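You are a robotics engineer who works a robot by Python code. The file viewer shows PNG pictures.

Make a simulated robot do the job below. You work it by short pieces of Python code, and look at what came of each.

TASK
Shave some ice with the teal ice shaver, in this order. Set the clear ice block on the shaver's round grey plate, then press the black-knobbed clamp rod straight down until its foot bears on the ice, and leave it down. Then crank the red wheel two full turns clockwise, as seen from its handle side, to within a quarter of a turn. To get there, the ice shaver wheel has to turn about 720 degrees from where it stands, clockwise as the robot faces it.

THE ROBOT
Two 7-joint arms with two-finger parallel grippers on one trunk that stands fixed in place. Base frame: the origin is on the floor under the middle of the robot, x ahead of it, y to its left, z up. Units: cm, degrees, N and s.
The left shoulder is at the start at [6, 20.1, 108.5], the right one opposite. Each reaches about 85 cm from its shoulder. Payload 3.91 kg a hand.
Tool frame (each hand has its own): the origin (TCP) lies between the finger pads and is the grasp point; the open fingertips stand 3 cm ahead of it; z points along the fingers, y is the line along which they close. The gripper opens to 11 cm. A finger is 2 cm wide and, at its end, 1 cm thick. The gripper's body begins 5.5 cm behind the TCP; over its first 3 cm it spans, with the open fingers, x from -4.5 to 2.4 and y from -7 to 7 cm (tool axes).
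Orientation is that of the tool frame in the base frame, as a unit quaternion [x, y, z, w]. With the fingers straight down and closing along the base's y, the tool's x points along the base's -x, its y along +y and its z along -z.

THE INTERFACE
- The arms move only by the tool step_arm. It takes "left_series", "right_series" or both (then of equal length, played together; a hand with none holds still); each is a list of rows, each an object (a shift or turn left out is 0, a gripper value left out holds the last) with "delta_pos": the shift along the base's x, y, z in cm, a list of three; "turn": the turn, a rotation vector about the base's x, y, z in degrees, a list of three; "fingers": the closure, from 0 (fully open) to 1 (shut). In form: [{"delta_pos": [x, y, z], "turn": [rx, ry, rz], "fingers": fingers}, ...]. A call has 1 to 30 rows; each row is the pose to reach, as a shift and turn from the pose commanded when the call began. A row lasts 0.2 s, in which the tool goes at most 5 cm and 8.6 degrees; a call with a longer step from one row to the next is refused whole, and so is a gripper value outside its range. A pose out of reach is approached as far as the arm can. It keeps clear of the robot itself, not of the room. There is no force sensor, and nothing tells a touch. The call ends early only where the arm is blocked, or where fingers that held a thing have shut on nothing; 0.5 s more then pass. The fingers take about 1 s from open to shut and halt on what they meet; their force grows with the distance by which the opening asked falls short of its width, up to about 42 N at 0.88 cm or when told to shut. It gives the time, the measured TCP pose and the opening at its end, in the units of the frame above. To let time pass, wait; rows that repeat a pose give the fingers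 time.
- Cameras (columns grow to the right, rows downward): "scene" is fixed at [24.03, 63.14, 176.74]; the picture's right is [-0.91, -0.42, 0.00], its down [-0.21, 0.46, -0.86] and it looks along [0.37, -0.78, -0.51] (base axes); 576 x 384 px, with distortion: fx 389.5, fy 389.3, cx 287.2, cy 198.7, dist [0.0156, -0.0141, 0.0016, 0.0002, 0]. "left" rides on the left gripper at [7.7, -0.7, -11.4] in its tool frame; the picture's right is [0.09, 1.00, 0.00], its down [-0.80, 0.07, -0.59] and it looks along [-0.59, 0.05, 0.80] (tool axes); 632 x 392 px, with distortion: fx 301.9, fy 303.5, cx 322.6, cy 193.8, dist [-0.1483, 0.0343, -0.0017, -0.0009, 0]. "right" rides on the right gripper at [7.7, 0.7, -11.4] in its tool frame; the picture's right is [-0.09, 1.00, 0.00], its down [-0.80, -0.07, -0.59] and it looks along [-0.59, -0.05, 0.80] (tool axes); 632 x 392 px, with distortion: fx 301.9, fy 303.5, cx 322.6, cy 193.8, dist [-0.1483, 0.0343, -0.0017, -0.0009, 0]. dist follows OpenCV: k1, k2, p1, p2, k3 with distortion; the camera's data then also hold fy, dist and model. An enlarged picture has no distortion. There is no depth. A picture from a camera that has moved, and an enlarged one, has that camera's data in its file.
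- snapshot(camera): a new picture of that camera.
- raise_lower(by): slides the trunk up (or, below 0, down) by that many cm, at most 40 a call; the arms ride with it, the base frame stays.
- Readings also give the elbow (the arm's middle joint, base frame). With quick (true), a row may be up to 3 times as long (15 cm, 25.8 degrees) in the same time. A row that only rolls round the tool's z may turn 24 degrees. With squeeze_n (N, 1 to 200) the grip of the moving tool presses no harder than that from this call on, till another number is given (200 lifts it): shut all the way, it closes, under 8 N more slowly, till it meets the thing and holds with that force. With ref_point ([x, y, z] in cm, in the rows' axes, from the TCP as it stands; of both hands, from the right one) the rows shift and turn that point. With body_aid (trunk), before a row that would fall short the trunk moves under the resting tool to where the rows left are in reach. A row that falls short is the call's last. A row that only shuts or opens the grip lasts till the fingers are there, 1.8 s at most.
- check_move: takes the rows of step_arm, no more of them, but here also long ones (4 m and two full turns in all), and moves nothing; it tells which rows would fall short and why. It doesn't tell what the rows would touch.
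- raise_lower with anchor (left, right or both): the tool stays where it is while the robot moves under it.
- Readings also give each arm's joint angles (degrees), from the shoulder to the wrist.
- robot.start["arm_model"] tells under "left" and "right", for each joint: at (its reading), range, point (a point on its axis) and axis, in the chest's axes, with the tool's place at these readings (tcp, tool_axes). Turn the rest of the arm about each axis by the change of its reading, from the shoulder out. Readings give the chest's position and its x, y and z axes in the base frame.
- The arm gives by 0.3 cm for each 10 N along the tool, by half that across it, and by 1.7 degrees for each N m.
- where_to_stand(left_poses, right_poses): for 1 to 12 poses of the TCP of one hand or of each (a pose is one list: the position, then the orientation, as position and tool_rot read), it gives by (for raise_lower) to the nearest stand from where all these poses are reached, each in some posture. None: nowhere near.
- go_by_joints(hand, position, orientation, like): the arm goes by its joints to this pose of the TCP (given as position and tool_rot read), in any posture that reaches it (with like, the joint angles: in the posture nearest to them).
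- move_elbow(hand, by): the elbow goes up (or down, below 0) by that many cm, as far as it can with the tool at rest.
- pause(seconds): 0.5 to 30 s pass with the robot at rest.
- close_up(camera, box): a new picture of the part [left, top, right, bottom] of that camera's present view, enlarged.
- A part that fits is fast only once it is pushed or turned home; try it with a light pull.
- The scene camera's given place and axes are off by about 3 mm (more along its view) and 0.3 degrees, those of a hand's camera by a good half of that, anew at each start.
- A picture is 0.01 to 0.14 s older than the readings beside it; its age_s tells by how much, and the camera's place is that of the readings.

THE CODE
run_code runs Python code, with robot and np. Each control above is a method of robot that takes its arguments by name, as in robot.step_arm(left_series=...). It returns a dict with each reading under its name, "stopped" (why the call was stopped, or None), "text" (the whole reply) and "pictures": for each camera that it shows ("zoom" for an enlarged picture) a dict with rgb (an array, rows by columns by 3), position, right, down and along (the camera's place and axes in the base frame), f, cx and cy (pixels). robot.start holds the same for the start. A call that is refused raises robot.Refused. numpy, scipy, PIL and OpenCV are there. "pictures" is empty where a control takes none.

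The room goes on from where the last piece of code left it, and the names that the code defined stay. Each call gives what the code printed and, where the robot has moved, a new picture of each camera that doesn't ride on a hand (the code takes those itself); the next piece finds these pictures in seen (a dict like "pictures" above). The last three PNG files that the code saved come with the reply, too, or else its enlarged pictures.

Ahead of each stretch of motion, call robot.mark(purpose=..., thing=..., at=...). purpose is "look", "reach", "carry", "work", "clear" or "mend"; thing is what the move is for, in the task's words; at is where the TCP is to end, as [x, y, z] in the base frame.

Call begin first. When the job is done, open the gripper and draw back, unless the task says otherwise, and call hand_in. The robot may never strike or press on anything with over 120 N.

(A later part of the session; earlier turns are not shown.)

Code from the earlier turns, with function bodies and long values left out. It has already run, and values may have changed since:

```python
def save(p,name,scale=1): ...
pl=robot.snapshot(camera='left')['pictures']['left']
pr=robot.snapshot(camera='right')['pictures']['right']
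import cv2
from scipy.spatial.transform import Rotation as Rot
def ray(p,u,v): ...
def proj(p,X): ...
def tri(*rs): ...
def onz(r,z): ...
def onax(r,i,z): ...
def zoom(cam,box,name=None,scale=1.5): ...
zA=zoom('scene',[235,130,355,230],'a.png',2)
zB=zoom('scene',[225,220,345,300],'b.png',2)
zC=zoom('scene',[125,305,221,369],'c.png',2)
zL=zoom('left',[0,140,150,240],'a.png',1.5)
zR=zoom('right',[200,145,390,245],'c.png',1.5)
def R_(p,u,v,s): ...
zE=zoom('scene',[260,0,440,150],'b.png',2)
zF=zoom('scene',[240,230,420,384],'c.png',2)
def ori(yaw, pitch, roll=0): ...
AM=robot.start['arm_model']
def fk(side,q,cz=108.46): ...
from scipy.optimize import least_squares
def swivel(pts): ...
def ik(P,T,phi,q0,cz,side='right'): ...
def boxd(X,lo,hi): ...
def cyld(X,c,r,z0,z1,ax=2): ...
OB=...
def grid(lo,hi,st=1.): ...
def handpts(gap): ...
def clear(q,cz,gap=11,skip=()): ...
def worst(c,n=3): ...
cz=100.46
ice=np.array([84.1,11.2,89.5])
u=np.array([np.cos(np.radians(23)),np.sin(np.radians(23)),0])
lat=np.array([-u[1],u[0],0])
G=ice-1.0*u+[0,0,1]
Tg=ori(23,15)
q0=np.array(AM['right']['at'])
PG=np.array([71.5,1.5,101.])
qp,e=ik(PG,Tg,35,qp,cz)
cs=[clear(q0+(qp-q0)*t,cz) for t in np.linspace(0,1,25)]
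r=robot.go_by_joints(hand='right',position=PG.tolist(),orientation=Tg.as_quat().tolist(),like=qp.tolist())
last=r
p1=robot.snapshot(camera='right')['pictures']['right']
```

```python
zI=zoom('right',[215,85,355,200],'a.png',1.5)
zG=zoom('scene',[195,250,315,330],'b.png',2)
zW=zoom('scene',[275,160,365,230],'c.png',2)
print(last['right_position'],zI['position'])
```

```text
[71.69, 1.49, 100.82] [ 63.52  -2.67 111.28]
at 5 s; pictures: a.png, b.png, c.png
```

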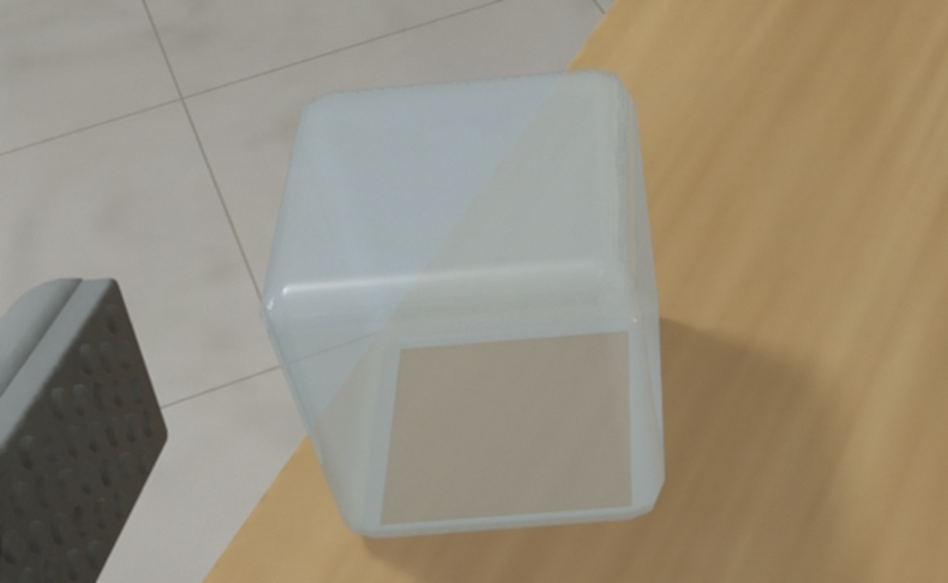

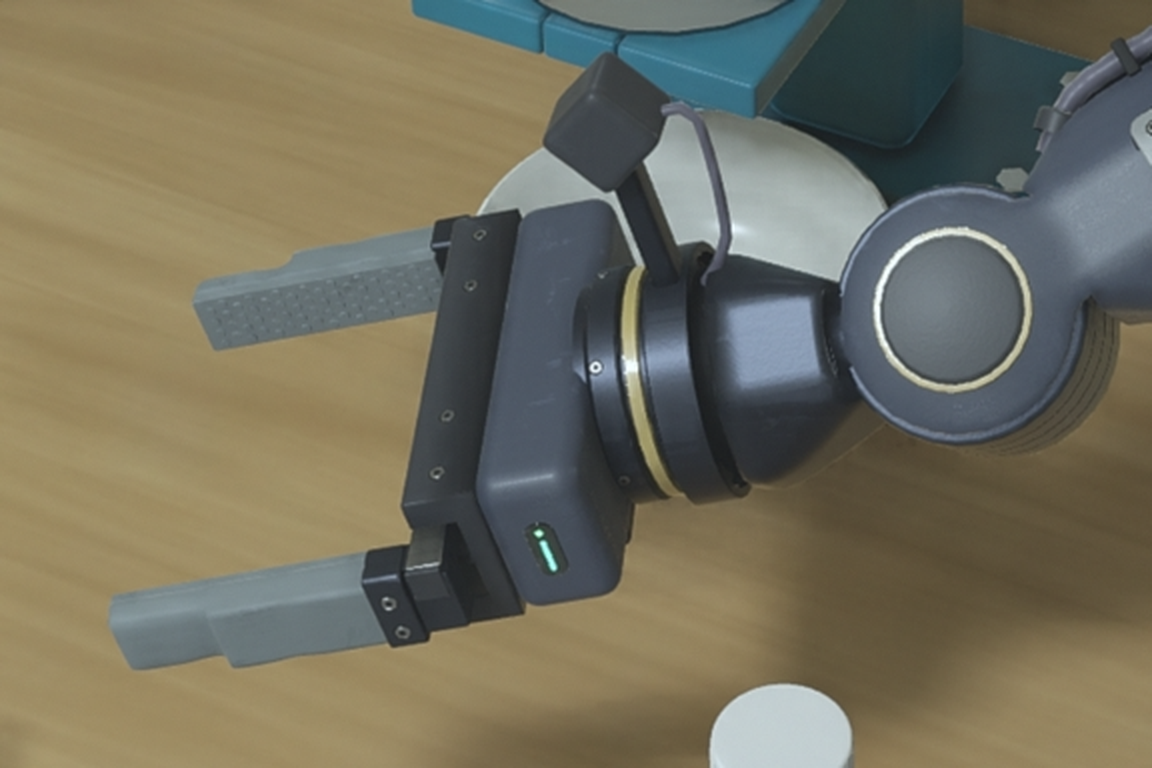

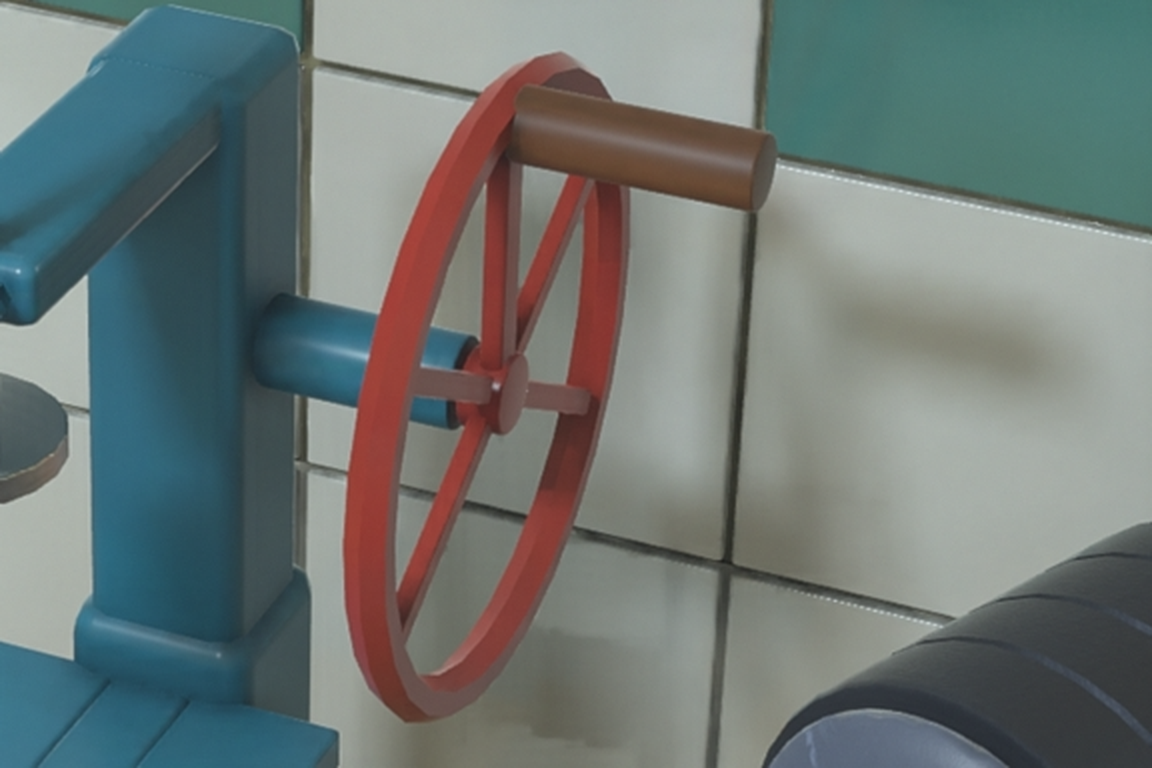

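```python
# obs: point -> list of (cam, view id, picture, u, v, scale)
OBS={
'boltF':[('s',0,zB,790,369,2),('l',0,zL,473,162,1.5),('r',0,zR,177,208,1.5)],
'boltN':[('s',0,zB,726,466,2),('l',0,zL,613,172,1.5),('r',0,zR,340,196,1.5)],
'baseC':[('s',0,zB,857,366,2),('l',0,zL,419,117,1.5),('r',0,zR,122,157,1.5)],
'shelfC':[('s',0,zB,704,64,2),('l',0,zL,311,445,1.5)],
'tabC':[('l',0,pl,444,151,1.5),('r',0,pr,827,79,1.5)],
'cap':[('l',0,pl,357,277,1.5),('r',0,pr,874,237,1.5),('s',0,zF,308,484,2)],
'ia':[('s',0,zC,383,597,2),('r',1,zI,401,349,1.5)],
'ib':[('s',0,zC,629,604,2),('r',1,zI,381,524,1.5)],
'ic':[('s',0,zC,692,402,2),('r',1,zI,632,505,1.5)],
'id':[('s',0,zC,456,396,2),('r',1,zI,629,330,1.5)],
'f1':[('s',0,zG,193,303,2),('r',1,p1,643,187,1.5)],
'f2':[('s',0,zG,215,350,2),('r',1,p1,639,231,1.5)],
's1':[('s',0,zG,480,234,2),('r',1,p1,764,354,1.5)],
's2':[('s',0,zG,471,286,2),('r',1,p1,634,365,1.5)],
's3':[('s',0,zG,447,415,2),('r',1,p1,308,384,1.5)],
's4':[('s',0,zG,437,472,2),('r',1,p1,194,387,1.5)],
}
CAL={}
def corr(p,cam,vid=None,cal=None):
    cal=CAL if cal is None else cal
    M=Rot.from_matrix(np.stack([p['right'],p['down'],p['along']],1)).as_matrix()
    x=cal[cam]+cal.get((cam,vid),np.zeros(6))
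    M2=M@Rot.from_rotvec(np.radians(x[3:])).as_matrix()
    q=dict(p); q.update(position=p['position']+M@x[:3],right=M2[:,0],down=M2[:,1],along=M2[:,2]); return q
def BA(extra=None):
    names=list(OBS); views=sorted({(o[0],o[1]) for n in names for o in OBS[n] if o[0]!='s'})
    keys=['s','l','r']+views
    sig=np.array([[.3,.3,.5,.3,.3,.3],[.17]*6,[.17]*6]+[[.08]*3+[.12]*3]*len(views))
    X0=np.array([tri(*[R_(*o[2:]) for o in OBS[n]])[0] for n in names])
    loc={}
    for n in names:
        for j,o in enumerate(OBS[n]):
            p=o[2]; M=Rot.from_matrix(np.stack([p['right'],p['down'],p['along']],1)).as_matrix(); d=M.T@R_(*o[2:])[1]
            loc[n,j]=(M,d[:2]/d[2],max(2/o[5]/p['f'],0.0004))
    def un(x): return dict(zip(keys,x[:sig.size].reshape(-1,6))),dict(zip(names,x[sig.size:].reshape(-1,3)))
    def f(x):
        cal,X=un(x); res=list(x[:sig.size]/sig.ravel())
        for n in names:
            for j,o in enumerate(OBS[n]):
                M,xy,s=loc[n,j]; c=cal[o[0]]+cal.get((o[0],o[1]),0)
                d=cv2.Rodrigues(np.radians(c[3:]))[0].T@(M.T@(X[n]-o[2]['position'])-c[:3]); res+=list((d[:2]/d[2]-xy)/s)
        res+=[(X[k][2]-X['tabC'][2])/.15 for k in ('ia','ib','ic','id')]
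        if extra: res+=extra(X)
        return np.array(res)
    s=least_squares(f,np.r_[np.zeros(sig.size),X0.ravel()]); cal,X=un(s.x); CAL.clear(); CAL.update(cal)
    print('cost',s.cost,'max',np.abs(s.fun).max()); return X
X=BA()
for k,v in CAL.items(): print(k,v)
for k,v in X.items(): print(k,v)
Tn=Rot.from_quat(last['right_tool_rot'])
for k in ('f1','f2','s1','s4'): print(k,Tn.inv().apply(X[k]-last['right_position']))
ic=np.mean([X[k] for k in ('ia','ib','ic','id')],0); e=X['ia']-X['ib']+X['id']-X['ic']; print(ic,np.degrees(np.arctan2(e[1],e[0])),np.linalg.norm(e)/2)
```

```text
cost 4.542723757612342 max 0.8440273112900443
s [ 0.19  0.25 -0.29 -0.18  0.16  0.05]
l [-0.04  0.07  0.   -0.05  0.    0.07]
r [ 0.06  0.1  -0.01 -0.14  0.05  0.  ]
('l', 0) [-0.01  0.01  0.   -0.02  0.    0.04]
('r', 0) [ 0.01  0.01 -0.   -0.01  0.02  0.  ]
('r', 1) [ 0.01  0.01  0.   -0.06 -0.   -0.  ]
boltF [ 62.8  -37.93  87.96]
boltN [ 62.77 -31.85  88.02]
baseC [ 60.7  -39.45  87.7 ]
shelfC [ 63.86 -31.74 105.18]
tabC [44.86 15.84 86.33]
cap [ 51.77   8.6  106.42]
ia [84.97 15.07 86.36]
ib [79.85 12.86 86.34]
ic [82.08  7.73 86.33]
id [87.24  9.94 86.32]
f1 [ 76.47  -2.58 101.18]
f2 [76.05 -2.77 99.43]
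s1 [ 68.14  -5.2  104.86]
s2 [ 67.28  -3.2  104.91]
s3 [ 65.21   1.53 105.04]
s4 [ 64.39   3.45 105.05]
f1 [1.08 5.62 2.62]
f2 [-0.73  5.62  2.63]
s1 [ 2.4   4.76 -6.72]
s4 [ 2.55 -4.66 -6.84]
[83.54 11.4  86.34] 23.287248186824346 5.5928483494145915
at 5 s; pictures: none, as the robot has not moved
```

```python
def S_(p,u,v,s=2): return R_(corr(p,'s'),u,v,s)
zb=X['baseC'][2]
print('base',[onz(S_(zB,*uv),zb) for uv in [(857,366),(754,528),(311,390)]])
print('col base',[onz(S_(zB,*uv),zb) for uv in [(622,438),(678,355)]])
# bowl rim circle from scene
for z in (104,104.3,104.6,105): print(z,onz(S_(zB,382,206),z+.2),[onz(S_(zB,*uv),z) for uv in [(704,64),(468,373),(124,272)]])
# ice height from the top far edge
cI=corr(zI,'r',1); u=np.array([np.cos(np.radians(23.3)),np.sin(np.radians(23.3)),0]); lat=np.array([-u[1],u[0],0])
o,d=R_(cI,460,81,1.5); t=((ic-o)@u+3.15)/(d@u); print('ice top',(o+d*t)[2]+.13)
def rows(Ps,Ts,P0,T0,fs=None):
    out=[]
    for i,(P,T) in enumerate(zip(Ps,Ts)):
        r={'delta_pos':(np.array(P)-P0).tolist(),'turn':np.degrees((T*T0.inv()).as_rotvec()).tolist()}
        if fs is not None and fs[i] is not None: r['fingers']=float(fs[i])
        out.append(r)
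    return out
def bez(C,t):
    C=np.array(C,float)
    while len(C)>1: C=C[:-1]*(1-t)+C[1:]*t
    return C[0]
def ease(n): t=np.arange(1,n+1)/n; return t*t*(3-2*t)
G=ic-0.5*u; G[2]=90.4; Tg2=ori(23.3,15)
cur=np.array(last['right_position']); curT=Rot.from_quat(last['right_tool_rot']); cz=last['chest position'][2]
Ps=[bez([PG,PG+4*u+3.5*lat+[0,0,-1],G-6*u+[0,0,5],G],t) for t in ease(10)]
q=np.array(last['right_joint angles'])
for P in Ps:
    q,e=ik(P,Tg2,30,q,cz); print(P,((P-ic)@u).round(1),((P-ic)@lat).round(1),q,worst(clear(q,cz)))
rw=rows(Ps,[Tg2]*len(Ps),PG,Tg)
print(robot.check_move(right_series=rw)['text'])
```

```text
base [array([ 60.71, -39.41,  87.7 ]), array([ 60.73, -29.6 ,  87.7 ]), array([ 78.44, -29.64,  87.7 ])]
col base [array([ 66.93, -32.02,  87.7 ]), array([ 67.  , -37.19,  87.7 ])]
104 [ 70.62 -21.39 104.2 ] [array([ 64.54, -33.35, 104.  ]), array([ 64.48, -15.3 , 104.  ]), array([ 76.49, -15.16, 104.  ])]
104.3 [ 70.42 -21.04 104.5 ] [array([ 64.37, -32.95, 104.3 ]), array([ 64.31, -14.97, 104.3 ]), array([ 76.27, -14.84, 104.3 ])]
104.6 [ 70.23 -20.69 104.8 ] [array([ 64.2 , -32.55, 104.6 ]), array([ 64.15, -14.65, 104.6 ]), array([ 76.05, -14.52, 104.6 ])]
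105 [ 69.97 -20.22 105.2 ] [array([ 63.98, -32.01, 105.  ]), array([ 63.92, -14.21, 105.  ]), array([ 75.76, -14.08, 105.  ])]
ice top 93.52372991900823
[ 71.7    1.9  100.91] -14.6 -4.0 [ -9.62  52.45  13.72  79.68  14.66 -20.5  136.71] [('bottle', 3.8), ('shelf', 6.6), ('bowl', 9.1)]
[ 72.26   2.93 100.57] -13.7 -3.3 [-10.65  54.23  13.53  77.43  16.45 -20.32 135.11] [('bottle', 3.5), ('shelf', 7.4), ('bowl', 9.6)]
[73.19  4.31 99.88] -12.3 -2.4 [-11.93  57.11  13.21  73.83  18.41 -19.94 133.3 ] [('bottle', 3.4), ('shelf', 8.6), ('bowl', 10.3)]
[74.48  5.82 98.75] -10.5 -1.5 [-13.16  61.    12.78  68.92  19.96 -19.19 131.74] [('bottle', 3.3), ('table', 9.5), ('shelf', 10.1)]
[76.08  7.26 97.2 ] -8.5 -0.9 [-14.19  65.78  12.28  62.66  21.05 -17.85 130.47] [('bottle', 2.6), ('table', 8.0), ('bowl', 11.1)]
[77.89  8.55 95.39] -6.3 -0.4 [-14.99  71.25  11.78  55.04  22.2  -15.74 129.02] [('bottle', 2.6), ('table', 6.2), ('shelf', 11.5)]
[79.75  9.62 93.55] -4.2 -0.1 [-15.65  77.14  11.35  46.18  24.57 -12.8  126.29] [('bottle', 2.7), ('table', 4.3), ('shelf', 11.5)]
[81.41 10.46 91.94] -2.3 -0.0 [-16.26  83.05  11.04  36.57  30.65  -9.26 119.88] [('bottle', 2.7), ('table', 2.7), ('shelf', 11.8)]
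[82.62 11.   90.82] -1.0 -0.0 [-16.83  88.13  10.89  27.69  45.57  -6.   104.7 ] [('table', 1.6), ('bottle', 2.5), ('shelf', 12.2)]
[83.08 11.2  90.4 ] -0.5 -0.0 [-17.11  90.45  10.86  23.46  60.79  -4.73  89.37] [('table', 1.2), ('bottle', 2.4), ('shelf', 12.5)]
every row is in reach
at 5 s; pictures: scene
```

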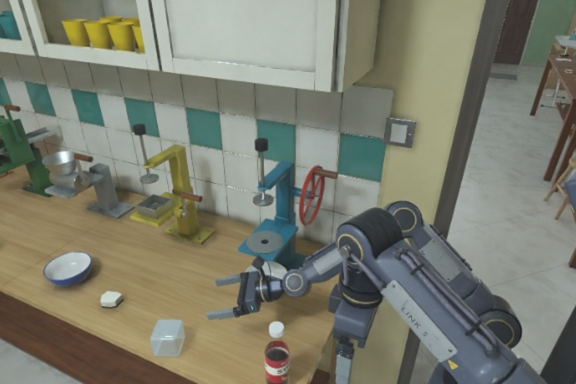

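```python
G[2]=90.6
Ps=[bez([PG,PG+4*u+3.5*lat+[0,0,-1],G-6*u+[0,0,5],G],t) for t in ease(10)]
robot.mark(purpose='reach',thing='clear ice block',at=G.tolist())
r=robot.step_arm(right_series=rows(Ps,[Tg2]*len(Ps),PG,Tg)); last=r
CP,CT=G.copy(),Tg2
def rep(r): print({k:r[k] for k in ('stopped','clock','right_position','right_tool_rot','right_finger_gap','right_joint angles','right_elbow','chest position')})
rep(r); print(G)
p2=robot.snapshot(camera='right')['pictures']['right']; save(p2,'r.png',1.5)
z=zoom('scene',[135,274,300,384],'a.png',1.7)
```

```text
{'stopped': None, 'clock': 7.4, 'right_position': [83.28, 11.33, 90.43], 'right_tool_rot': [0.777, 0.162, 0.595, -0.125], 'right_finger_gap': 10.98, 'right_joint angles': [-19.8, 89.5, -2.5, 24.5, 39.0, -2.4, 124.5], 'right_elbow': [37.85, -9.74, 104.93], 'chest position': [0.12, 0.04, 100.58]}
[83.08 11.2  90.6 ]
at 7 s; pictures: scene, r.png, a.png
```

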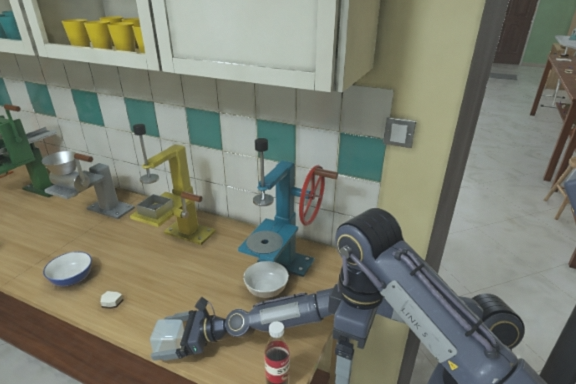

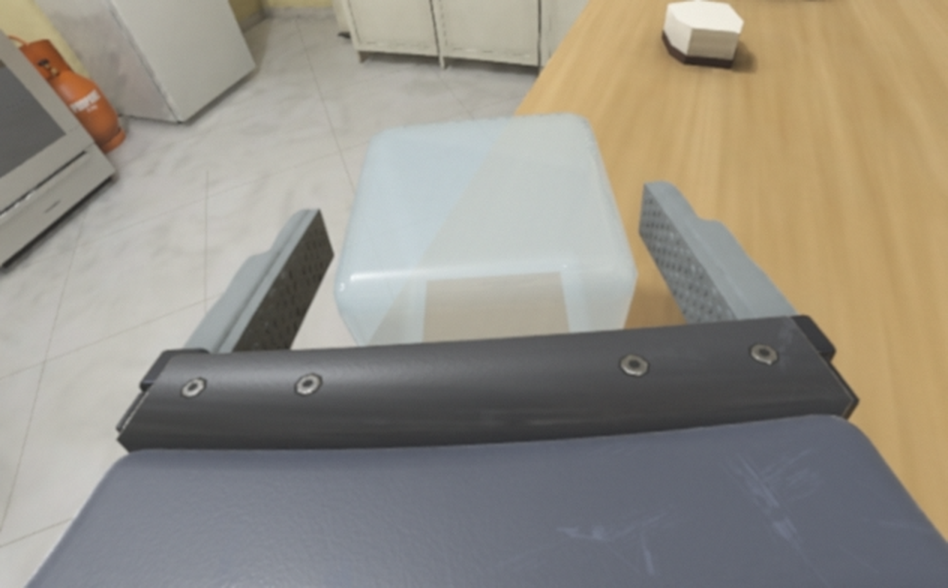

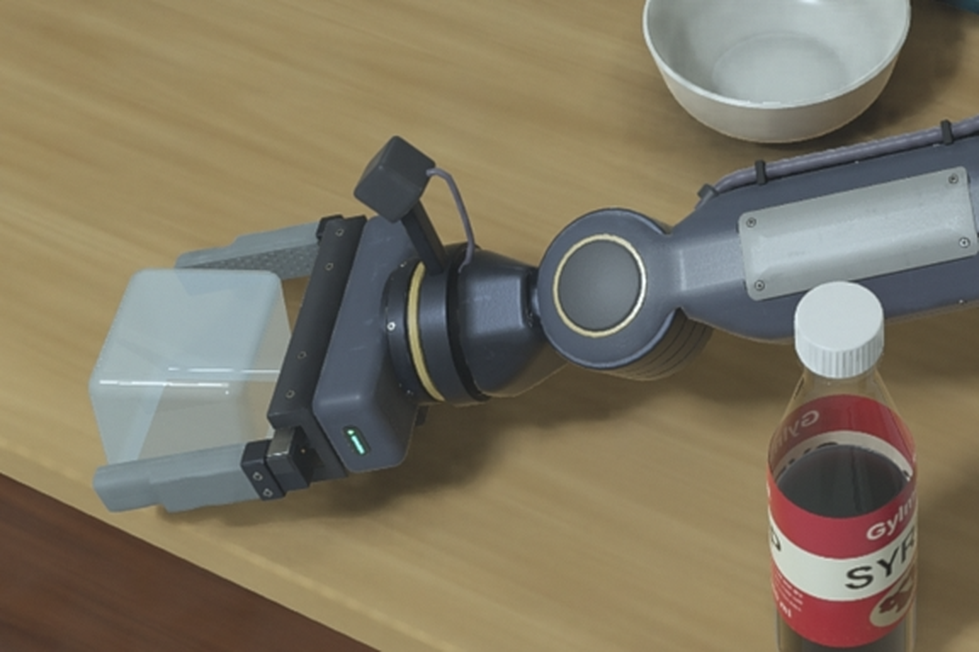

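```python
r=robot.step_arm(right_series=[{'fingers':1}],squeeze_n=30); last=r; rep(r); grip0=r
p3=robot.snapshot(camera='right')['pictures']['right']; save(p3,'r.png',1.5)
OB.update(shelf=lambda X:boxd(X,[63.6,-33.5,103],[76.5,-13.7,105.7]),column=lambda X:boxd(X,[66.5,-38,86],[73,-31.5,126]),
 arm=lambda X:boxd(X,[68,-33,123],[72,-18.3,126]),foot=lambda X:cyld(X,[69.8,-20],2.9,119.3,120.8),rod=lambda X:cyld(X,[69.8,-20],1.8,120,138.5),
 bowl=lambda X:cyld(X,[69.8,-20],7.6,86,93))
W1=np.array([71,-6.5,113.]); n=16
ts=ease(n)
Ps=[bez([G,G+[-1,-.5,12],[76,2,113],W1],t) for t in ts]; Ts=[ori(23.3-58.3*max(0,(t-.2)/.8)**1.3,15) for t in ts]
q=np.array(last['right_joint angles'])
for P,T in zip(Ps,Ts):
    q,e=ik(P,T,20,q,cz); print(P,q,round(e,2),worst(clear(q,cz,7)))
rw=rows(Ps,Ts,CP,CT)
print(robot.check_move(right_series=rw)['text'])
```

```text
{'stopped': None, 'clock': 10.0, 'right_position': [83.29, 11.3, 90.44], 'right_tool_rot': [0.778, 0.161, 0.595, -0.122], 'right_finger_gap': 7.17, 'right_joint angles': [-19.9, 89.5, -3.0, 24.4, 39.8, -2.3, 124.1], 'right_elbow': [37.93, -9.26, 104.65], 'chest position': [0.11, 0.04, 100.58]}
[83.04 11.18 91.  ] [-19.21  89.39   1.1   24.18  57.47  -3.01 102.54] 0.0 [('table', 1.8), ('bottle', 2.1), ('shelf', 10.3)]
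[82.92 11.09 92.14] [-19.49  87.6    1.16  25.9   61.49  -3.24  98.58] 0.0 [('bottle', 2.1), ('table', 2.9), ('shelf', 10.0)]
[82.67 10.86 93.87] [-19.84  84.73   1.23  28.71  65.39  -3.59  94.78] 0.0 [('bottle', 2.3), ('table', 4.7), ('shelf', 9.6)]
[82.26 10.4  96.07] [-20.2   80.94   1.3   32.5   68.06  -3.99  92.23] 0.0 [('bottle', 2.7), ('table', 6.9), ('shelf', 9.2)]
[81.64  9.64 98.58] [-20.73  76.46   1.37  37.11  69.57  -5.47  91.16] 0.0 [('bottle', 3.6), ('shelf', 9.1), ('table', 9.4)]
[ 80.8    8.53 101.23] [-21.99  71.84   1.53  42.1   71.08 -10.61  91.11] 0.0 [('bottle', 3.8), ('shelf', 9.9), ('table', 12.0)]
[ 79.75   7.09 103.86] [-23.49  67.42   1.71  46.7   73.15 -17.29  90.96] 0.0 [('bottle', 3.5), ('shelf', 10.8), ('bowl', 13.7)]
[ 78.54   5.35 106.3 ] [-25.07  63.5    1.9   50.51  75.37 -24.91  90.89] 0.0 [('bottle', 3.6), ('shelf', 10.4), ('bowl', 14.6)]
[ 77.22   3.41 108.43] [-26.59  60.31   2.08  53.31  77.46 -33.02  91.01] 0.0 [('bottle', 4.2), ('shelf', 10.1), ('foot', 14.8)]
[ 75.87   1.36 110.16] [-27.91  57.95   2.24  55.11  79.24 -41.18  91.36] 0.0 [('bottle', 5.0), ('shelf', 9.0), ('foot', 13.2)]
[ 74.58  -0.66 111.43] [-28.95  56.43   2.37  56.    80.67 -48.97  91.9 ] 0.0 [('bottle', 5.8), ('shelf', 8.3), ('foot', 11.6)]
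[ 73.4   -2.53 112.27] [-29.65  55.64   2.45  56.2   81.74 -55.98  92.57] 0.0 [('bottle', 6.4), ('shelf', 7.4), ('foot', 10.6)]
[ 72.41  -4.15 112.74] [-30.05  55.39   2.49  55.96  82.52 -61.88  93.28] 0.0 [('shelf', 6.6), ('bottle', 6.8), ('foot', 9.9)]
[ 71.65  -5.4  112.94] [-30.21  55.46   2.51  55.54  83.06 -66.38  93.91] 0.0 [('shelf', 6.1), ('bottle', 7.0), ('foot', 8.6)]
[ 71.17  -6.21 113.  ] [-30.25  55.63   2.5   55.15  83.38 -69.24  94.36] 0.0 [('shelf', 5.9), ('bottle', 7.0), ('foot', 7.9)]
[ 71.   -6.5 113. ] [-30.24  55.71   2.5   54.99  83.49 -70.25  94.53] 0.0 [('shelf', 5.8), ('bottle', 7.0), ('foot', 7.7)]
every row is in reach
at 10 s; pictures: scene, r.png
```

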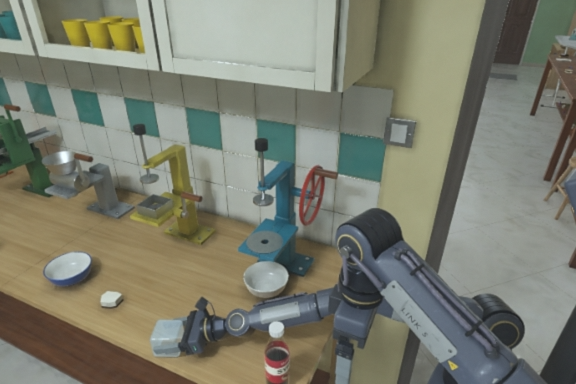

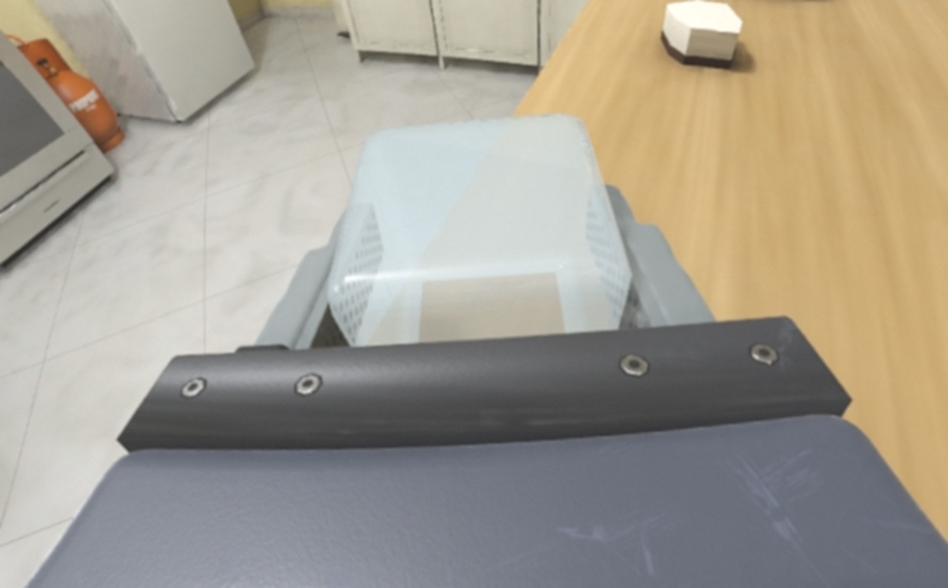

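```python
n=17; ts=ease(n); tt=np.arange(1,n+1)/n
sm=lambda t:np.clip(t,0,1)**2*(3-2*np.clip(t,0,1))
Ps=[bez([G,G+[-1,-.8,12],[76,1.5,113],W1],t) for t in ts]; Ts=[ori(23.3-58.3*sm((t-.3)/.7),15) for t in tt]
q=np.array(last['right_joint angles']); m=[]
for P,T in zip(Ps,Ts):
    q,e=ik(P,T,10,q,cz); m.append(worst(clear(q,cz,7),1)[0][1])
print(m)
rw=rows(Ps,Ts,CP,CT); c=robot.check_move(right_series=rw)['text']; print(c)
assert c.startswith('every') and min(m)>1.5
robot.mark(purpose='carry',thing='clear ice block',at=[69.6,-19.8,109.7])
r=robot.step_arm(right_series=rw); last=r; rep(r); CP,CT=Ps[-1],Ts[-1]
p4=robot.snapshot(camera='right')['pictures']['right']; save(p4,'r.png',1.5)
zP=zoom('right',[380,70,632,230],'a.png',1.5)
```

```text
[1.7, 1.8, 1.9, 2.3, 3.2, 4.4, 4.6, 4.8, 5.0, 5.3, 5.9, 6.4, 6.7, 6.4, 6.0, 5.8, 5.8]
every row is in reach
{'stopped': None, 'clock': 15.1, 'right_position': [70.96, -6.5, 113.0], 'right_tool_rot': [0.757, -0.237, 0.58, 0.182], 'right_finger_gap': 7.17, 'right_joint angles': [-36.8, 55.3, -12.0, 56.0, 93.9, -64.3, 94.9], 'right_elbow': [28.66, -11.09, 124.04], 'chest position': [0.16, 0.11, 100.46]}
at 15 s; pictures: scene, r.png, a.png
```

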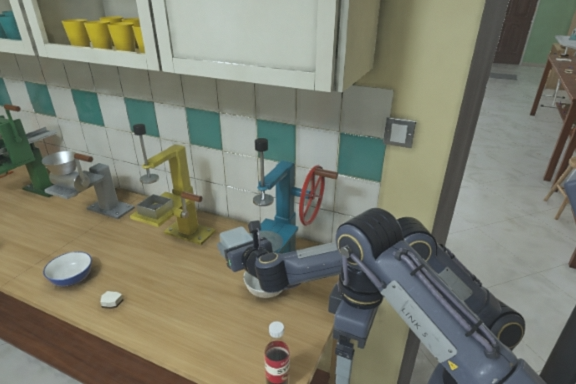

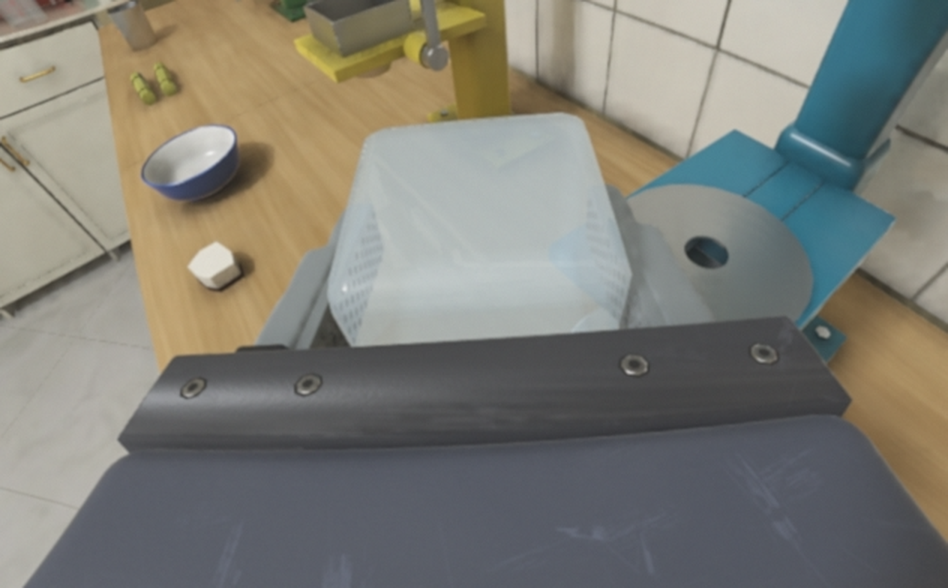

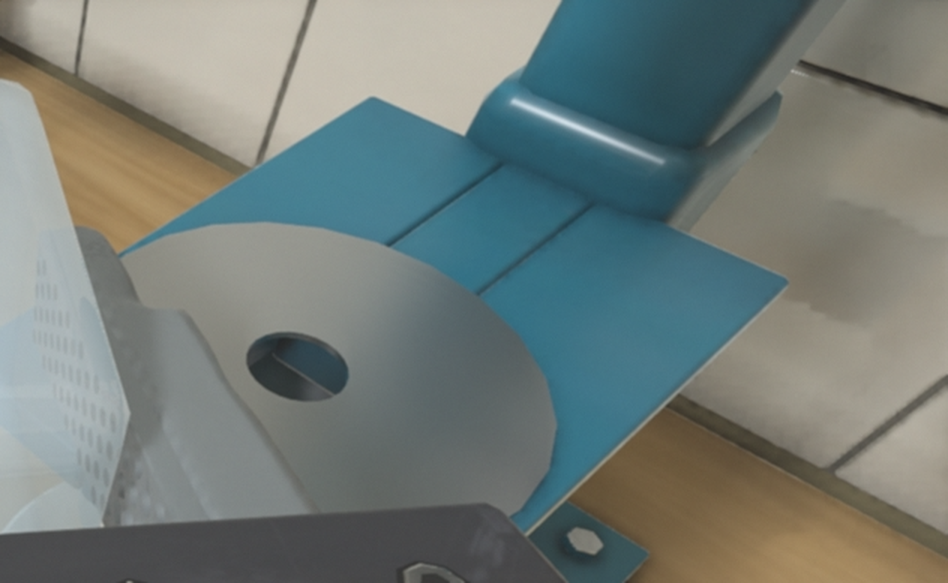

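```python
OBS['shelfC'].append(('r',2,zP,788,281,1.5))
OBS['boltF'].append(('r',2,zP,585,541,1.5))
OBS['baseC'].append(('r',2,zP,650,553,1.5))
OBS['hole']=[('s',0,zB,382,207,2),('r',2,zP,297,366,1.5)]
OBS['shelfD']=[('s',0,zA,352,677,2),('r',2,zP,372,96,1.5)]
OBS['g1']=[('s',0,zB,503,22,2),('r',2,zP,500,165,1.5)]
OBS['g2']=[('s',0,zB,571,37,2),('r',2,zP,592,203,1.5)]
X=BA()
for k in ('boltF','boltN','baseC','shelfC','shelfD','hole','g1','g2','tabC','ia'): print(k,X[k])
print(CAL['s'],CAL['r'])
H=X['hole']
for n,uv in dict(knobtop=(317,82),knobbot=(319,146),ring=(328,433),foottop=(332,530),footbot=(333,546)).items(): print(n,onax(S_(zA,*uv),1,H[1]))
ic=np.mean([X[k] for k in ('ia','ib','ic','id')],0)
off=Rot.from_quat(grip0['right_tool_rot']).inv().apply(ic-grip0['right_position']); off[1]=0; print('ice bottom in tool',off)
Tn=Rot.from_quat(last['right_tool_rot']); print(np.degrees((Tn*CT.inv()).as_rotvec()),np.degrees((Rot.from_quat(grip0['right_tool_rot'])*Tg2.inv()).as_rotvec()))
PL=H-Tn.apply(off); print('place TCP',PL)
```

```text
cost 6.141967074072461 max 0.9232805758768483
boltF [ 62.8  -37.85  87.99]
boltN [ 62.82 -31.82  88.01]
baseC [ 60.82 -39.51  87.59]
shelfC [ 63.83 -31.6  105.26]
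shelfD [ 75.58 -31.52 105.35]
hole [ 69.72 -19.73 105.58]
g1 [ 71.05 -31.04 105.29]
g2 [ 68.46 -30.98 105.43]
tabC [44.89 15.89 86.29]
ia [85.04 15.06 86.32]
[ 0.26  0.24 -0.27 -0.19  0.11  0.07] [ 0.07  0.11  0.01 -0.16  0.09  0.  ]
knobtop [ 69.69 -19.73 138.13]
knobbot [ 69.7  -19.73 135.79]
ring [ 69.76 -19.73 124.57]
foottop [ 69.75 -19.73 120.5 ]
footbot [ 69.73 -19.73 119.82]
ice bottom in tool [-3.92  0.    1.4 ]
[0.01 0.08 0.2 ] [-0.17  0.15  0.01]
place TCP [ 69.45 -19.54 109.73]
at 15 s; pictures: none, as the robot has not moved
```

```python
OB.update(wheel=lambda X:cyld(X,[-34.8,116.2],10.3,59.3,61.8,0),handle=lambda X:cyld(X,[-34.5,125],2,53.2,61,0))
PLc=PL+[-0.03,-0.03,-0.08]
ts=ease(10); Ps=[bez([W1,[70,-15,113],PLc+[0,0,4],PLc],t) for t in ts]
q=np.array(last['right_joint angles'])
for P in Ps:
    q,e=ik(P,CT,8,q,cz); print(P,worst(clear(q,cz,7.2)))
rw=rows(Ps,[CT]*len(Ps),CP,CT); c=robot.check_move(right_series=rw)['text']; print(c)
assert c.startswith('every')
robot.mark(purpose='carry',thing='clear ice block',at=PLc.tolist())
r=robot.step_arm(right_series=rw); last=r; rep(r); CP=Ps[-1]
p5=robot.snapshot(camera='right')['pictures']['right']; save(p5,'r.png',1.5)
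z5=zoom('scene',[220,185,340,275],'a.png',2)
```

```text
[ 70.92  -7.2  113.  ] [('shelf', 5.6), ('bottle', 7.2), ('foot', 7.3)]
[ 70.7   -9.02 113.02] [('shelf', 5.6), ('foot', 6.4), ('rod', 7.5)]
[ 70.41 -11.45 113.04] [('shelf', 4.9), ('foot', 5.6), ('rod', 6.6)]
[ 70.11 -13.99 113.01] [('shelf', 4.5), ('foot', 5.2), ('rod', 6.1)]
[ 69.83 -16.22 112.82] [('shelf', 4.2), ('foot', 4.8), ('wheel', 5.2)]
[ 69.63 -17.9  112.38] [('wheel', 3.6), ('shelf', 3.8), ('foot', 4.5)]
[ 69.5  -18.93 111.64] [('wheel', 2.5), ('shelf', 3.0), ('foot', 4.7)]
[ 69.44 -19.42 110.75] [('shelf', 2.1), ('wheel', 2.2), ('foot', 4.7)]
[ 69.42 -19.56 109.97] [('shelf', 1.4), ('wheel', 2.2), ('foot', 4.4)]
[ 69.42 -19.57 109.65] [('shelf', 1.0), ('wheel', 2.2), ('foot', 4.4)]
every row is in reach
{'stopped': None, 'clock': 17.3, 'right_position': [69.45, -19.68, 109.64], 'right_tool_rot': [0.758, -0.238, 0.58, 0.183], 'right_finger_gap': 7.17, 'right_joint angles': [-30.0, 43.1, -18.2, 77.8, 83.2, -51.5, 108.5], 'right_elbow': [26.09, -17.95, 127.67], 'chest position': [0.17, -0.07, 100.56]}
at 17 s; pictures: scene, r.png, a.png
```

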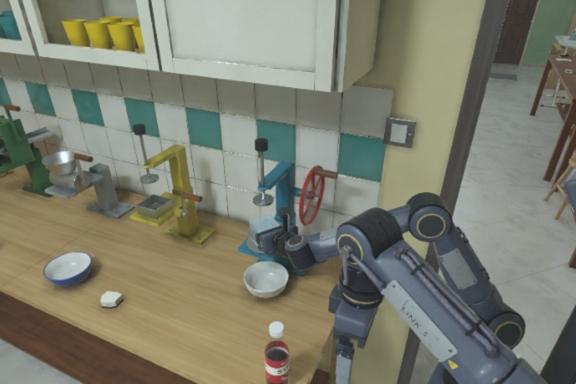

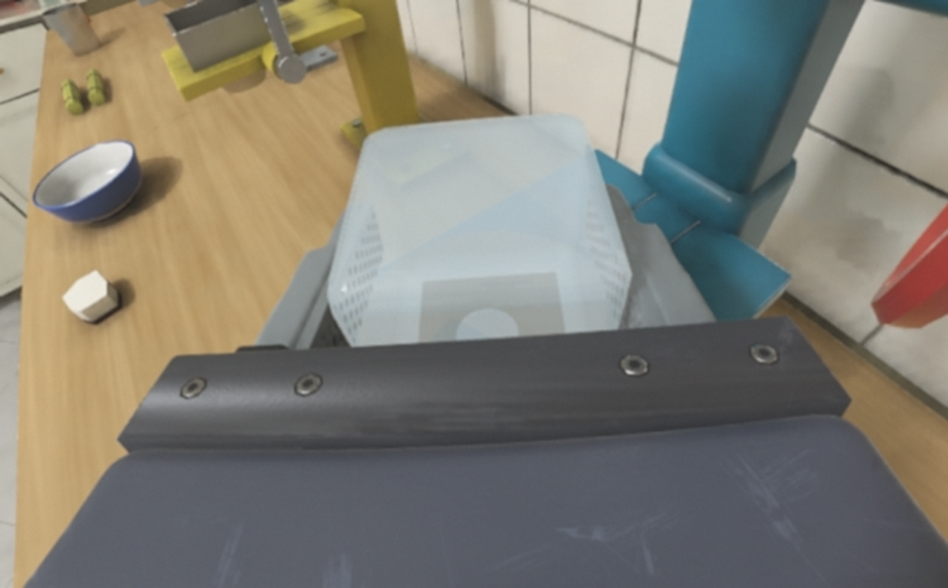

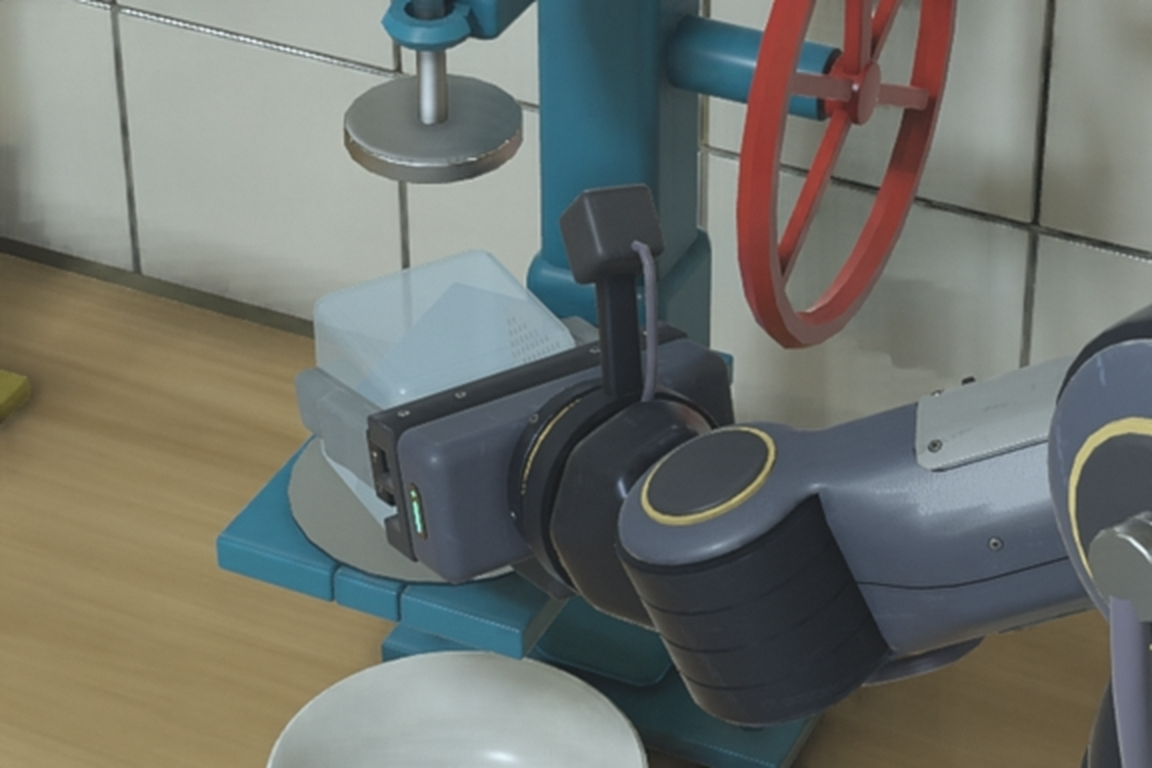

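```python
print('cab',onax(S_(zE,693,349),1,-50.3)); cb=onax(S_(zE,693,349),1,-50.3); print(onz(S_(zE,538,471),cb[2]),onz(S_(zE,478,470),cb[2]+.3), 'wall',onz(S_(zB,680,170),86.3),onz(S_(zB,1060,272),86.3))
OB['cab']=lambda X:boxd(X,[49,-50,152],[250,-19.5,220]); OB['wall']=lambda X:boxd(X,[15,-70,0],[250,-49.0,250])
Ri=Rot.from_euler('z',-35,degrees=True)
OB['ice']=lambda X:boxd(Ri.inv().apply(X-H),[-3.65,-3.65,0],[3.65,3.65,7.3])
a=Ri.apply([1,0,0]); K=np.array([69.7,-19.75,138.13]); ez=np.array([0,0,1.])
HK=K-2.1*a+3.7*ez
from scipy.interpolate import CubicSpline, PchipInterpolator
def path(W,n):
    W=np.array(W,float); s=np.r_[0,np.cumsum(np.linalg.norm(np.diff(W,axis=0),axis=1))]
    f=PchipInterpolator(s,W); D=f(np.linspace(0,s[-1],400)); L=np.r_[0,np.cumsum(np.linalg.norm(np.diff(D,axis=0),axis=1))]
    v=np.minimum(1,np.minimum(np.arange(1,n+1),np.arange(n,0,-1))/3.); t=np.cumsum(v)/v.sum()
    return [np.array([np.interp(x*L[-1],L,D[:,i]) for i in range(3)]) for x in t]
n=22
Ps=path([CP,CP-6*a+1.2*ez,CP-9.5*a+7*ez,CP-9.5*a+24*ez,HK-4*a-0.3*ez,HK],n)
Ts=[ori(-35,15,-90*sm((i-5)/12)) for i in range(n)]
Fs=[0.13+0.87*sm((i-6)/8) for i in range(n)]
q=np.array(last['right_joint angles'])
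for P,T,F in zip(Ps,Ts,Fs):
    q,e=ik(P,T,5,q,cz); print(P,round(F,2),q,worst(clear(q,cz,11*(1-F))))
rw=rows([CP]+Ps,[CT]+Ts,CP,CT,[0.13]+Fs); c=robot.check_move(right_series=rw)['text']; print(c)
```

```text
cab [ 49.71 -50.3  152.25]
[ 49.82 -23.   152.25] [ 51.96 -20.98 152.55] wall [ 72.41 -49.54  86.3 ] [ 56.25 -49.67  86.3 ]
[ 68.83 -19.15 109.67] 0.13 [-32.59  43.68 -21.15  78.54  84.7  -51.08 109.42] [('shelf', 1.0), ('ice', 1.1), ('wheel', 2.6)]
[ 67.65 -18.33 109.79] 0.13 [-34.42  42.66 -21.37  80.84  84.67 -52.39 110.42] [('ice', 1.1), ('shelf', 1.4), ('wheel', 3.0)]
[ 65.91 -17.11 110.23] 0.13 [-37.26  41.11 -21.72  83.8   85.13 -54.37 111.23] [('ice', 1.1), ('shelf', 2.8), ('wheel', 3.1)]
[ 64.26 -15.96 111.01] 0.13 [-40.17  39.49 -22.1   86.04  86.18 -56.3  111.11] [('ice', 1.1), ('wheel', 3.0), ('shelf', 3.6)]
[ 63.   -15.08 112.52] 0.13 [-42.91  37.76 -22.67  86.75  88.05 -57.84 109.17] [('ice', 1.7), ('wheel', 2.9), ('shelf', 5.2)]
[ 62.1  -14.45 114.38] 0.13 [-45.29  36.16 -23.35  86.31  90.2  -59.06 106.24] [('ice', 3.0), ('wheel', 3.2), ('foot', 6.9)]
[ 61.64 -14.12 116.46] 0.13 [-47.08  34.85 -24.09  84.72  92.45 -59.89 100.77] [('wheel', 3.4), ('ice', 4.1), ('foot', 5.9)]
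[ 61.64 -14.12 118.62] 0.17 [-48.09  33.96 -24.79  82.09  94.69 -60.26  91.65] [('wheel', 3.8), ('foot', 5.1), ('ice', 5.1)]
[ 61.64 -14.12 120.79] 0.27 [-48.96  33.29 -25.4   79.17  96.91 -60.78  80.01] [('wheel', 4.7), ('foot', 4.8), ('rod', 5.7)]
[ 61.64 -14.12 122.95] 0.41 [-49.66  32.83 -25.88  75.97  99.09 -61.44  66.48] [('arm', 5.0), ('foot', 5.2), ('rod', 5.2)]
[ 61.64 -14.12 125.12] 0.56 [-50.16  32.59 -26.2   72.45 101.22 -62.25  51.68] [('arm', 4.5), ('rod', 4.9), ('foot', 5.2)]
[ 61.64 -14.12 127.28] 0.72 [-50.46  32.58 -26.36  68.59 103.29 -63.22  36.23] [('rod', 4.8), ('arm', 4.8), ('foot', 5.9)]
[ 61.64 -14.12 129.45] 0.86 [-50.52  32.82 -26.33  64.34 105.3  -64.34  20.75] [('rod', 4.7), ('arm', 5.3), ('foot', 7.4)]
[ 61.64 -14.12 131.61] 0.96 [-50.32  33.33 -26.09  59.63 107.24 -65.64   5.82] [('rod', 4.9), ('arm', 6.0), ('foot', 9.4)]
[ 61.64 -14.12 133.78] 1.0 [-49.85  34.15 -25.64  54.37 109.12 -67.13  -7.97] [('rod', 5.0), ('arm', 7.5), ('cab', 11.3)]
[ 61.89 -14.29 135.92] 1.0 [-48.64  35.58 -24.9   47.98 111.14 -68.58 -20.32] [('rod', 4.7), ('cab', 8.9), ('arm', 9.1)]
[ 62.43 -14.67 137.98] 1.0 [-46.55  37.8  -23.86  40.08 113.4  -70.07 -30.77] [('rod', 4.0), ('cab', 6.7), ('arm', 10.6)]
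[ 63.23 -15.22 139.91] 1.0 [-43.53  41.21 -22.44  29.88 116.   -71.92 -38.98] [('rod', 3.5), ('cab', 4.7), ('arm', 12.1)]
[ 64.46 -16.08 141.43] 1.0 [-38.82  47.27 -20.34  14.52 119.32 -74.74 -47.48] [('rod', 2.4), ('cab', 3.0), ('arm', 13.3)]
[ 66.21 -17.3  141.75] 1.0 [-34.11  52.88 -18.66   2.   121.98 -75.5  -53.74] [('rod', 0.9), ('cab', 2.3), ('arm', 13.3)]
[ 67.39 -18.13 141.82] 1.0 [-32.64  52.95 -18.85   2.   123.05 -73.35 -53.97] [('rod', 0.7), ('cab', 2.2), ('arm', 12.6)]
[ 67.98 -18.55 141.83] 1.0 [-31.9   53.01 -18.93   2.   123.58 -72.28 -54.07] [('rod', 0.6), ('cab', 2.1), ('arm', 12.1)]
right hand would fall short: row 21, 22, 23 (row 21: joint 4 at its end (1 is at the shoulder); short by 0.7 cm and 0.0 degrees; the last pose is in reach with the trunk moved by 10.0 cm; with body_aid the robot looks for a place from which the rows are in reach)
at 17 s; pictures: scene
```

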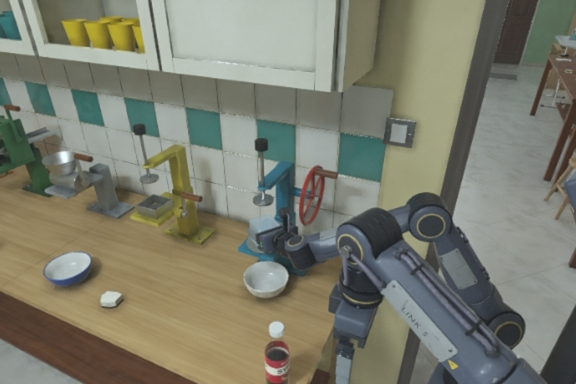

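```python
a2=Rot.from_euler('z',-25,degrees=True).apply([1,0,0])
HK=K-2.0*a2+3.0*ez; n=19
OB['cab']=lambda X:boxd(X,[49.3,-50,152],[250,-20.5,220])
Ps=path([CP,CP-6*a+1.2*ez,CP-9.5*a+7*ez,CP-9.5*a+24*ez,HK-4.5*a2-0.2*ez,HK],n)
Ts=[ori(-35+10*sm((i-7)/9),15-8*sm((i-7)/9)) for i in range(n)]
Fs=[0.13+0.87*sm((i-5)/8) for i in range(n)]
q=np.array(last['right_joint angles']); ok=True
for P,T,F in zip(Ps,Ts,Fs):
    q,e=ik(P,T,5,q,cz); w=worst(clear(q,cz,11*(1-F))); print(P,round(F,2),q,w); ok&=w[0][1]>0.9
rw=rows(Ps,Ts,CP,CT,Fs); c=robot.check_move(right_series=rw)['text']; print(c)
assert ok and c.startswith('every')
robot.mark(purpose='clear',thing='clear ice block',at=CP.tolist())
r=robot.step_arm(right_series=[{'fingers':0.13}]); rep(r)
assert r['right_finger_gap']>9
robot.mark(purpose='reach',thing='black-knobbed clamp rod',at=HK.tolist())
r=robot.step_arm(right_series=rw); last=r; rep(r); CP,CT=Ps[-1],Ts[-1]
p6=robot.snapshot(camera='right')['pictures']['right']; save(p6,'r.png',1.5)
z6=zoom('scene',[215,185,315,265],'a.png',2)
z7=zoom('scene',[225,105,321,169],'b.png',2)
```

```text
[ 68.72 -19.08 109.67] 0.13 [-32.75  43.59 -21.17  78.75  84.69 -51.19 109.53] [('shelf', 1.0), ('ice', 1.1), ('wheel', 2.7)]
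[ 67.34 -18.12 109.85] 0.13 [-34.91  42.39 -21.43  81.39  84.71 -52.73 110.62] [('ice', 1.1), ('shelf', 1.6), ('wheel', 3.0)]
[ 65.33 -16.7  110.45] 0.13 [-38.26  40.56 -21.84  84.68  85.42 -55.05 111.31] [('ice', 1.1), ('shelf', 3.0), ('wheel', 3.1)]
[ 63.56 -15.46 111.73] 0.13 [-41.63  38.59 -22.38  86.59  87.09 -57.15 110.28] [('ice', 1.3), ('wheel', 2.9), ('shelf', 4.3)]
[ 62.34 -14.61 113.78] 0.13 [-44.6   36.63 -23.14  86.55  89.53 -58.72 107.22] [('ice', 2.7), ('wheel', 3.1), ('shelf', 6.5)]
[ 61.66 -14.14 116.17] 0.13 [-46.9   34.99 -23.99  85.02  92.15 -59.82 103.08] [('wheel', 3.4), ('ice', 4.0), ('foot', 6.1)]
[ 61.64 -14.12 118.71] 0.17 [-48.13  33.93 -24.82  81.98  94.78 -60.28  98.15] [('wheel', 3.8), ('foot', 5.3), ('ice', 5.5)]
[ 61.64 -14.12 121.25] 0.27 [-49.12  33.17 -25.51  78.51  97.38 -60.91  93.17] [('wheel', 4.7), ('foot', 5.1), ('arm', 6.1)]
[ 61.64 -14.12 123.79] 0.41 [-49.99  32.53 -26.17  75.08  99.48 -61.31  88.48] [('foot', 5.3), ('arm', 5.4), ('rod', 5.8)]
[ 61.64 -14.12 126.33] 0.56 [-50.86  31.85 -26.93  71.99 100.94 -61.07  84.24] [('arm', 5.1), ('rod', 5.4), ('foot', 6.1)]
[ 61.64 -14.12 128.87] 0.72 [-51.69  31.18 -27.77  69.08 102.09 -60.29  80.24] [('rod', 5.2), ('arm', 5.3), ('foot', 7.8)]
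[ 61.64 -14.12 131.41] 0.86 [-52.42  30.58 -28.6   66.14 103.24 -59.15  76.29] [('rod', 5.1), ('arm', 6.2), ('foot', 10.0)]
[ 61.64 -14.13 133.95] 0.96 [-52.95  30.16 -29.34  62.95 104.65 -57.87  72.2 ] [('rod', 5.1), ('arm', 8.0), ('cab', 10.1)]
[ 61.9  -14.58 136.43] 1.0 [-52.67  29.98 -30.1   59.17 106.76 -56.08  67.61] [('rod', 4.6), ('cab', 8.2), ('arm', 10.0)]
[ 62.45 -15.42 138.76] 1.0 [-51.35  30.25 -30.57  54.55 109.81 -54.2   62.4 ] [('rod', 3.8), ('cab', 6.4), ('arm', 11.9)]
[ 63.44 -16.64 140.72] 1.0 [-48.54  31.3  -30.35  48.79 113.84 -52.57  56.63] [('rod', 2.7), ('cab', 4.7), ('arm', 13.5)]
[ 65.53 -17.96 141.08] 1.0 [-43.64  33.78 -28.7   43.06 117.24 -50.83  52.62] [('rod', 1.2), ('cab', 3.3), ('arm', 13.7)]
[ 67.1  -18.6  141.12] 1.0 [-40.04  36.32 -26.97  37.98 119.6  -50.59  49.7 ] [('rod', 1.3), ('cab', 2.7), ('arm', 13.2)]
[ 67.89 -18.9  141.13] 1.0 [-38.24  37.75 -26.09  35.15 120.86 -50.61  48.11] [('rod', 1.3), ('cab', 2.4), ('arm', 12.8)]
every row is in reach
{'stopped': None, 'clock': 18.3, 'right_position': [69.43, -19.72, 109.65], 'right_tool_rot': [0.758, -0.237, 0.579, 0.182], 'right_finger_gap': 9.58, 'right_joint angles': [-29.9, 43.3, -18.2, 77.7, 83.2, -51.5, 108.5], 'right_elbow': [26.21, -17.74, 127.77], 'chest position': [0.15, -0.06, 100.55]}
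{'stopped': None, 'clock': 22.7, 'right_position': [67.92, -18.98, 141.16], 'right_tool_rot': [0.732, -0.16, 0.646, 0.145], 'right_finger_gap': 0.0, 'right_joint angles': [-30.6, 35.8, -4.3, 35.9, 103.6, -55.2, 50.4], 'right_elbow': [23.24, -20.32, 129.92], 'chest position': [0.13, -0.07, 100.55]}
at 23 s; pictures: scene, r.png, a.png, b.png
```

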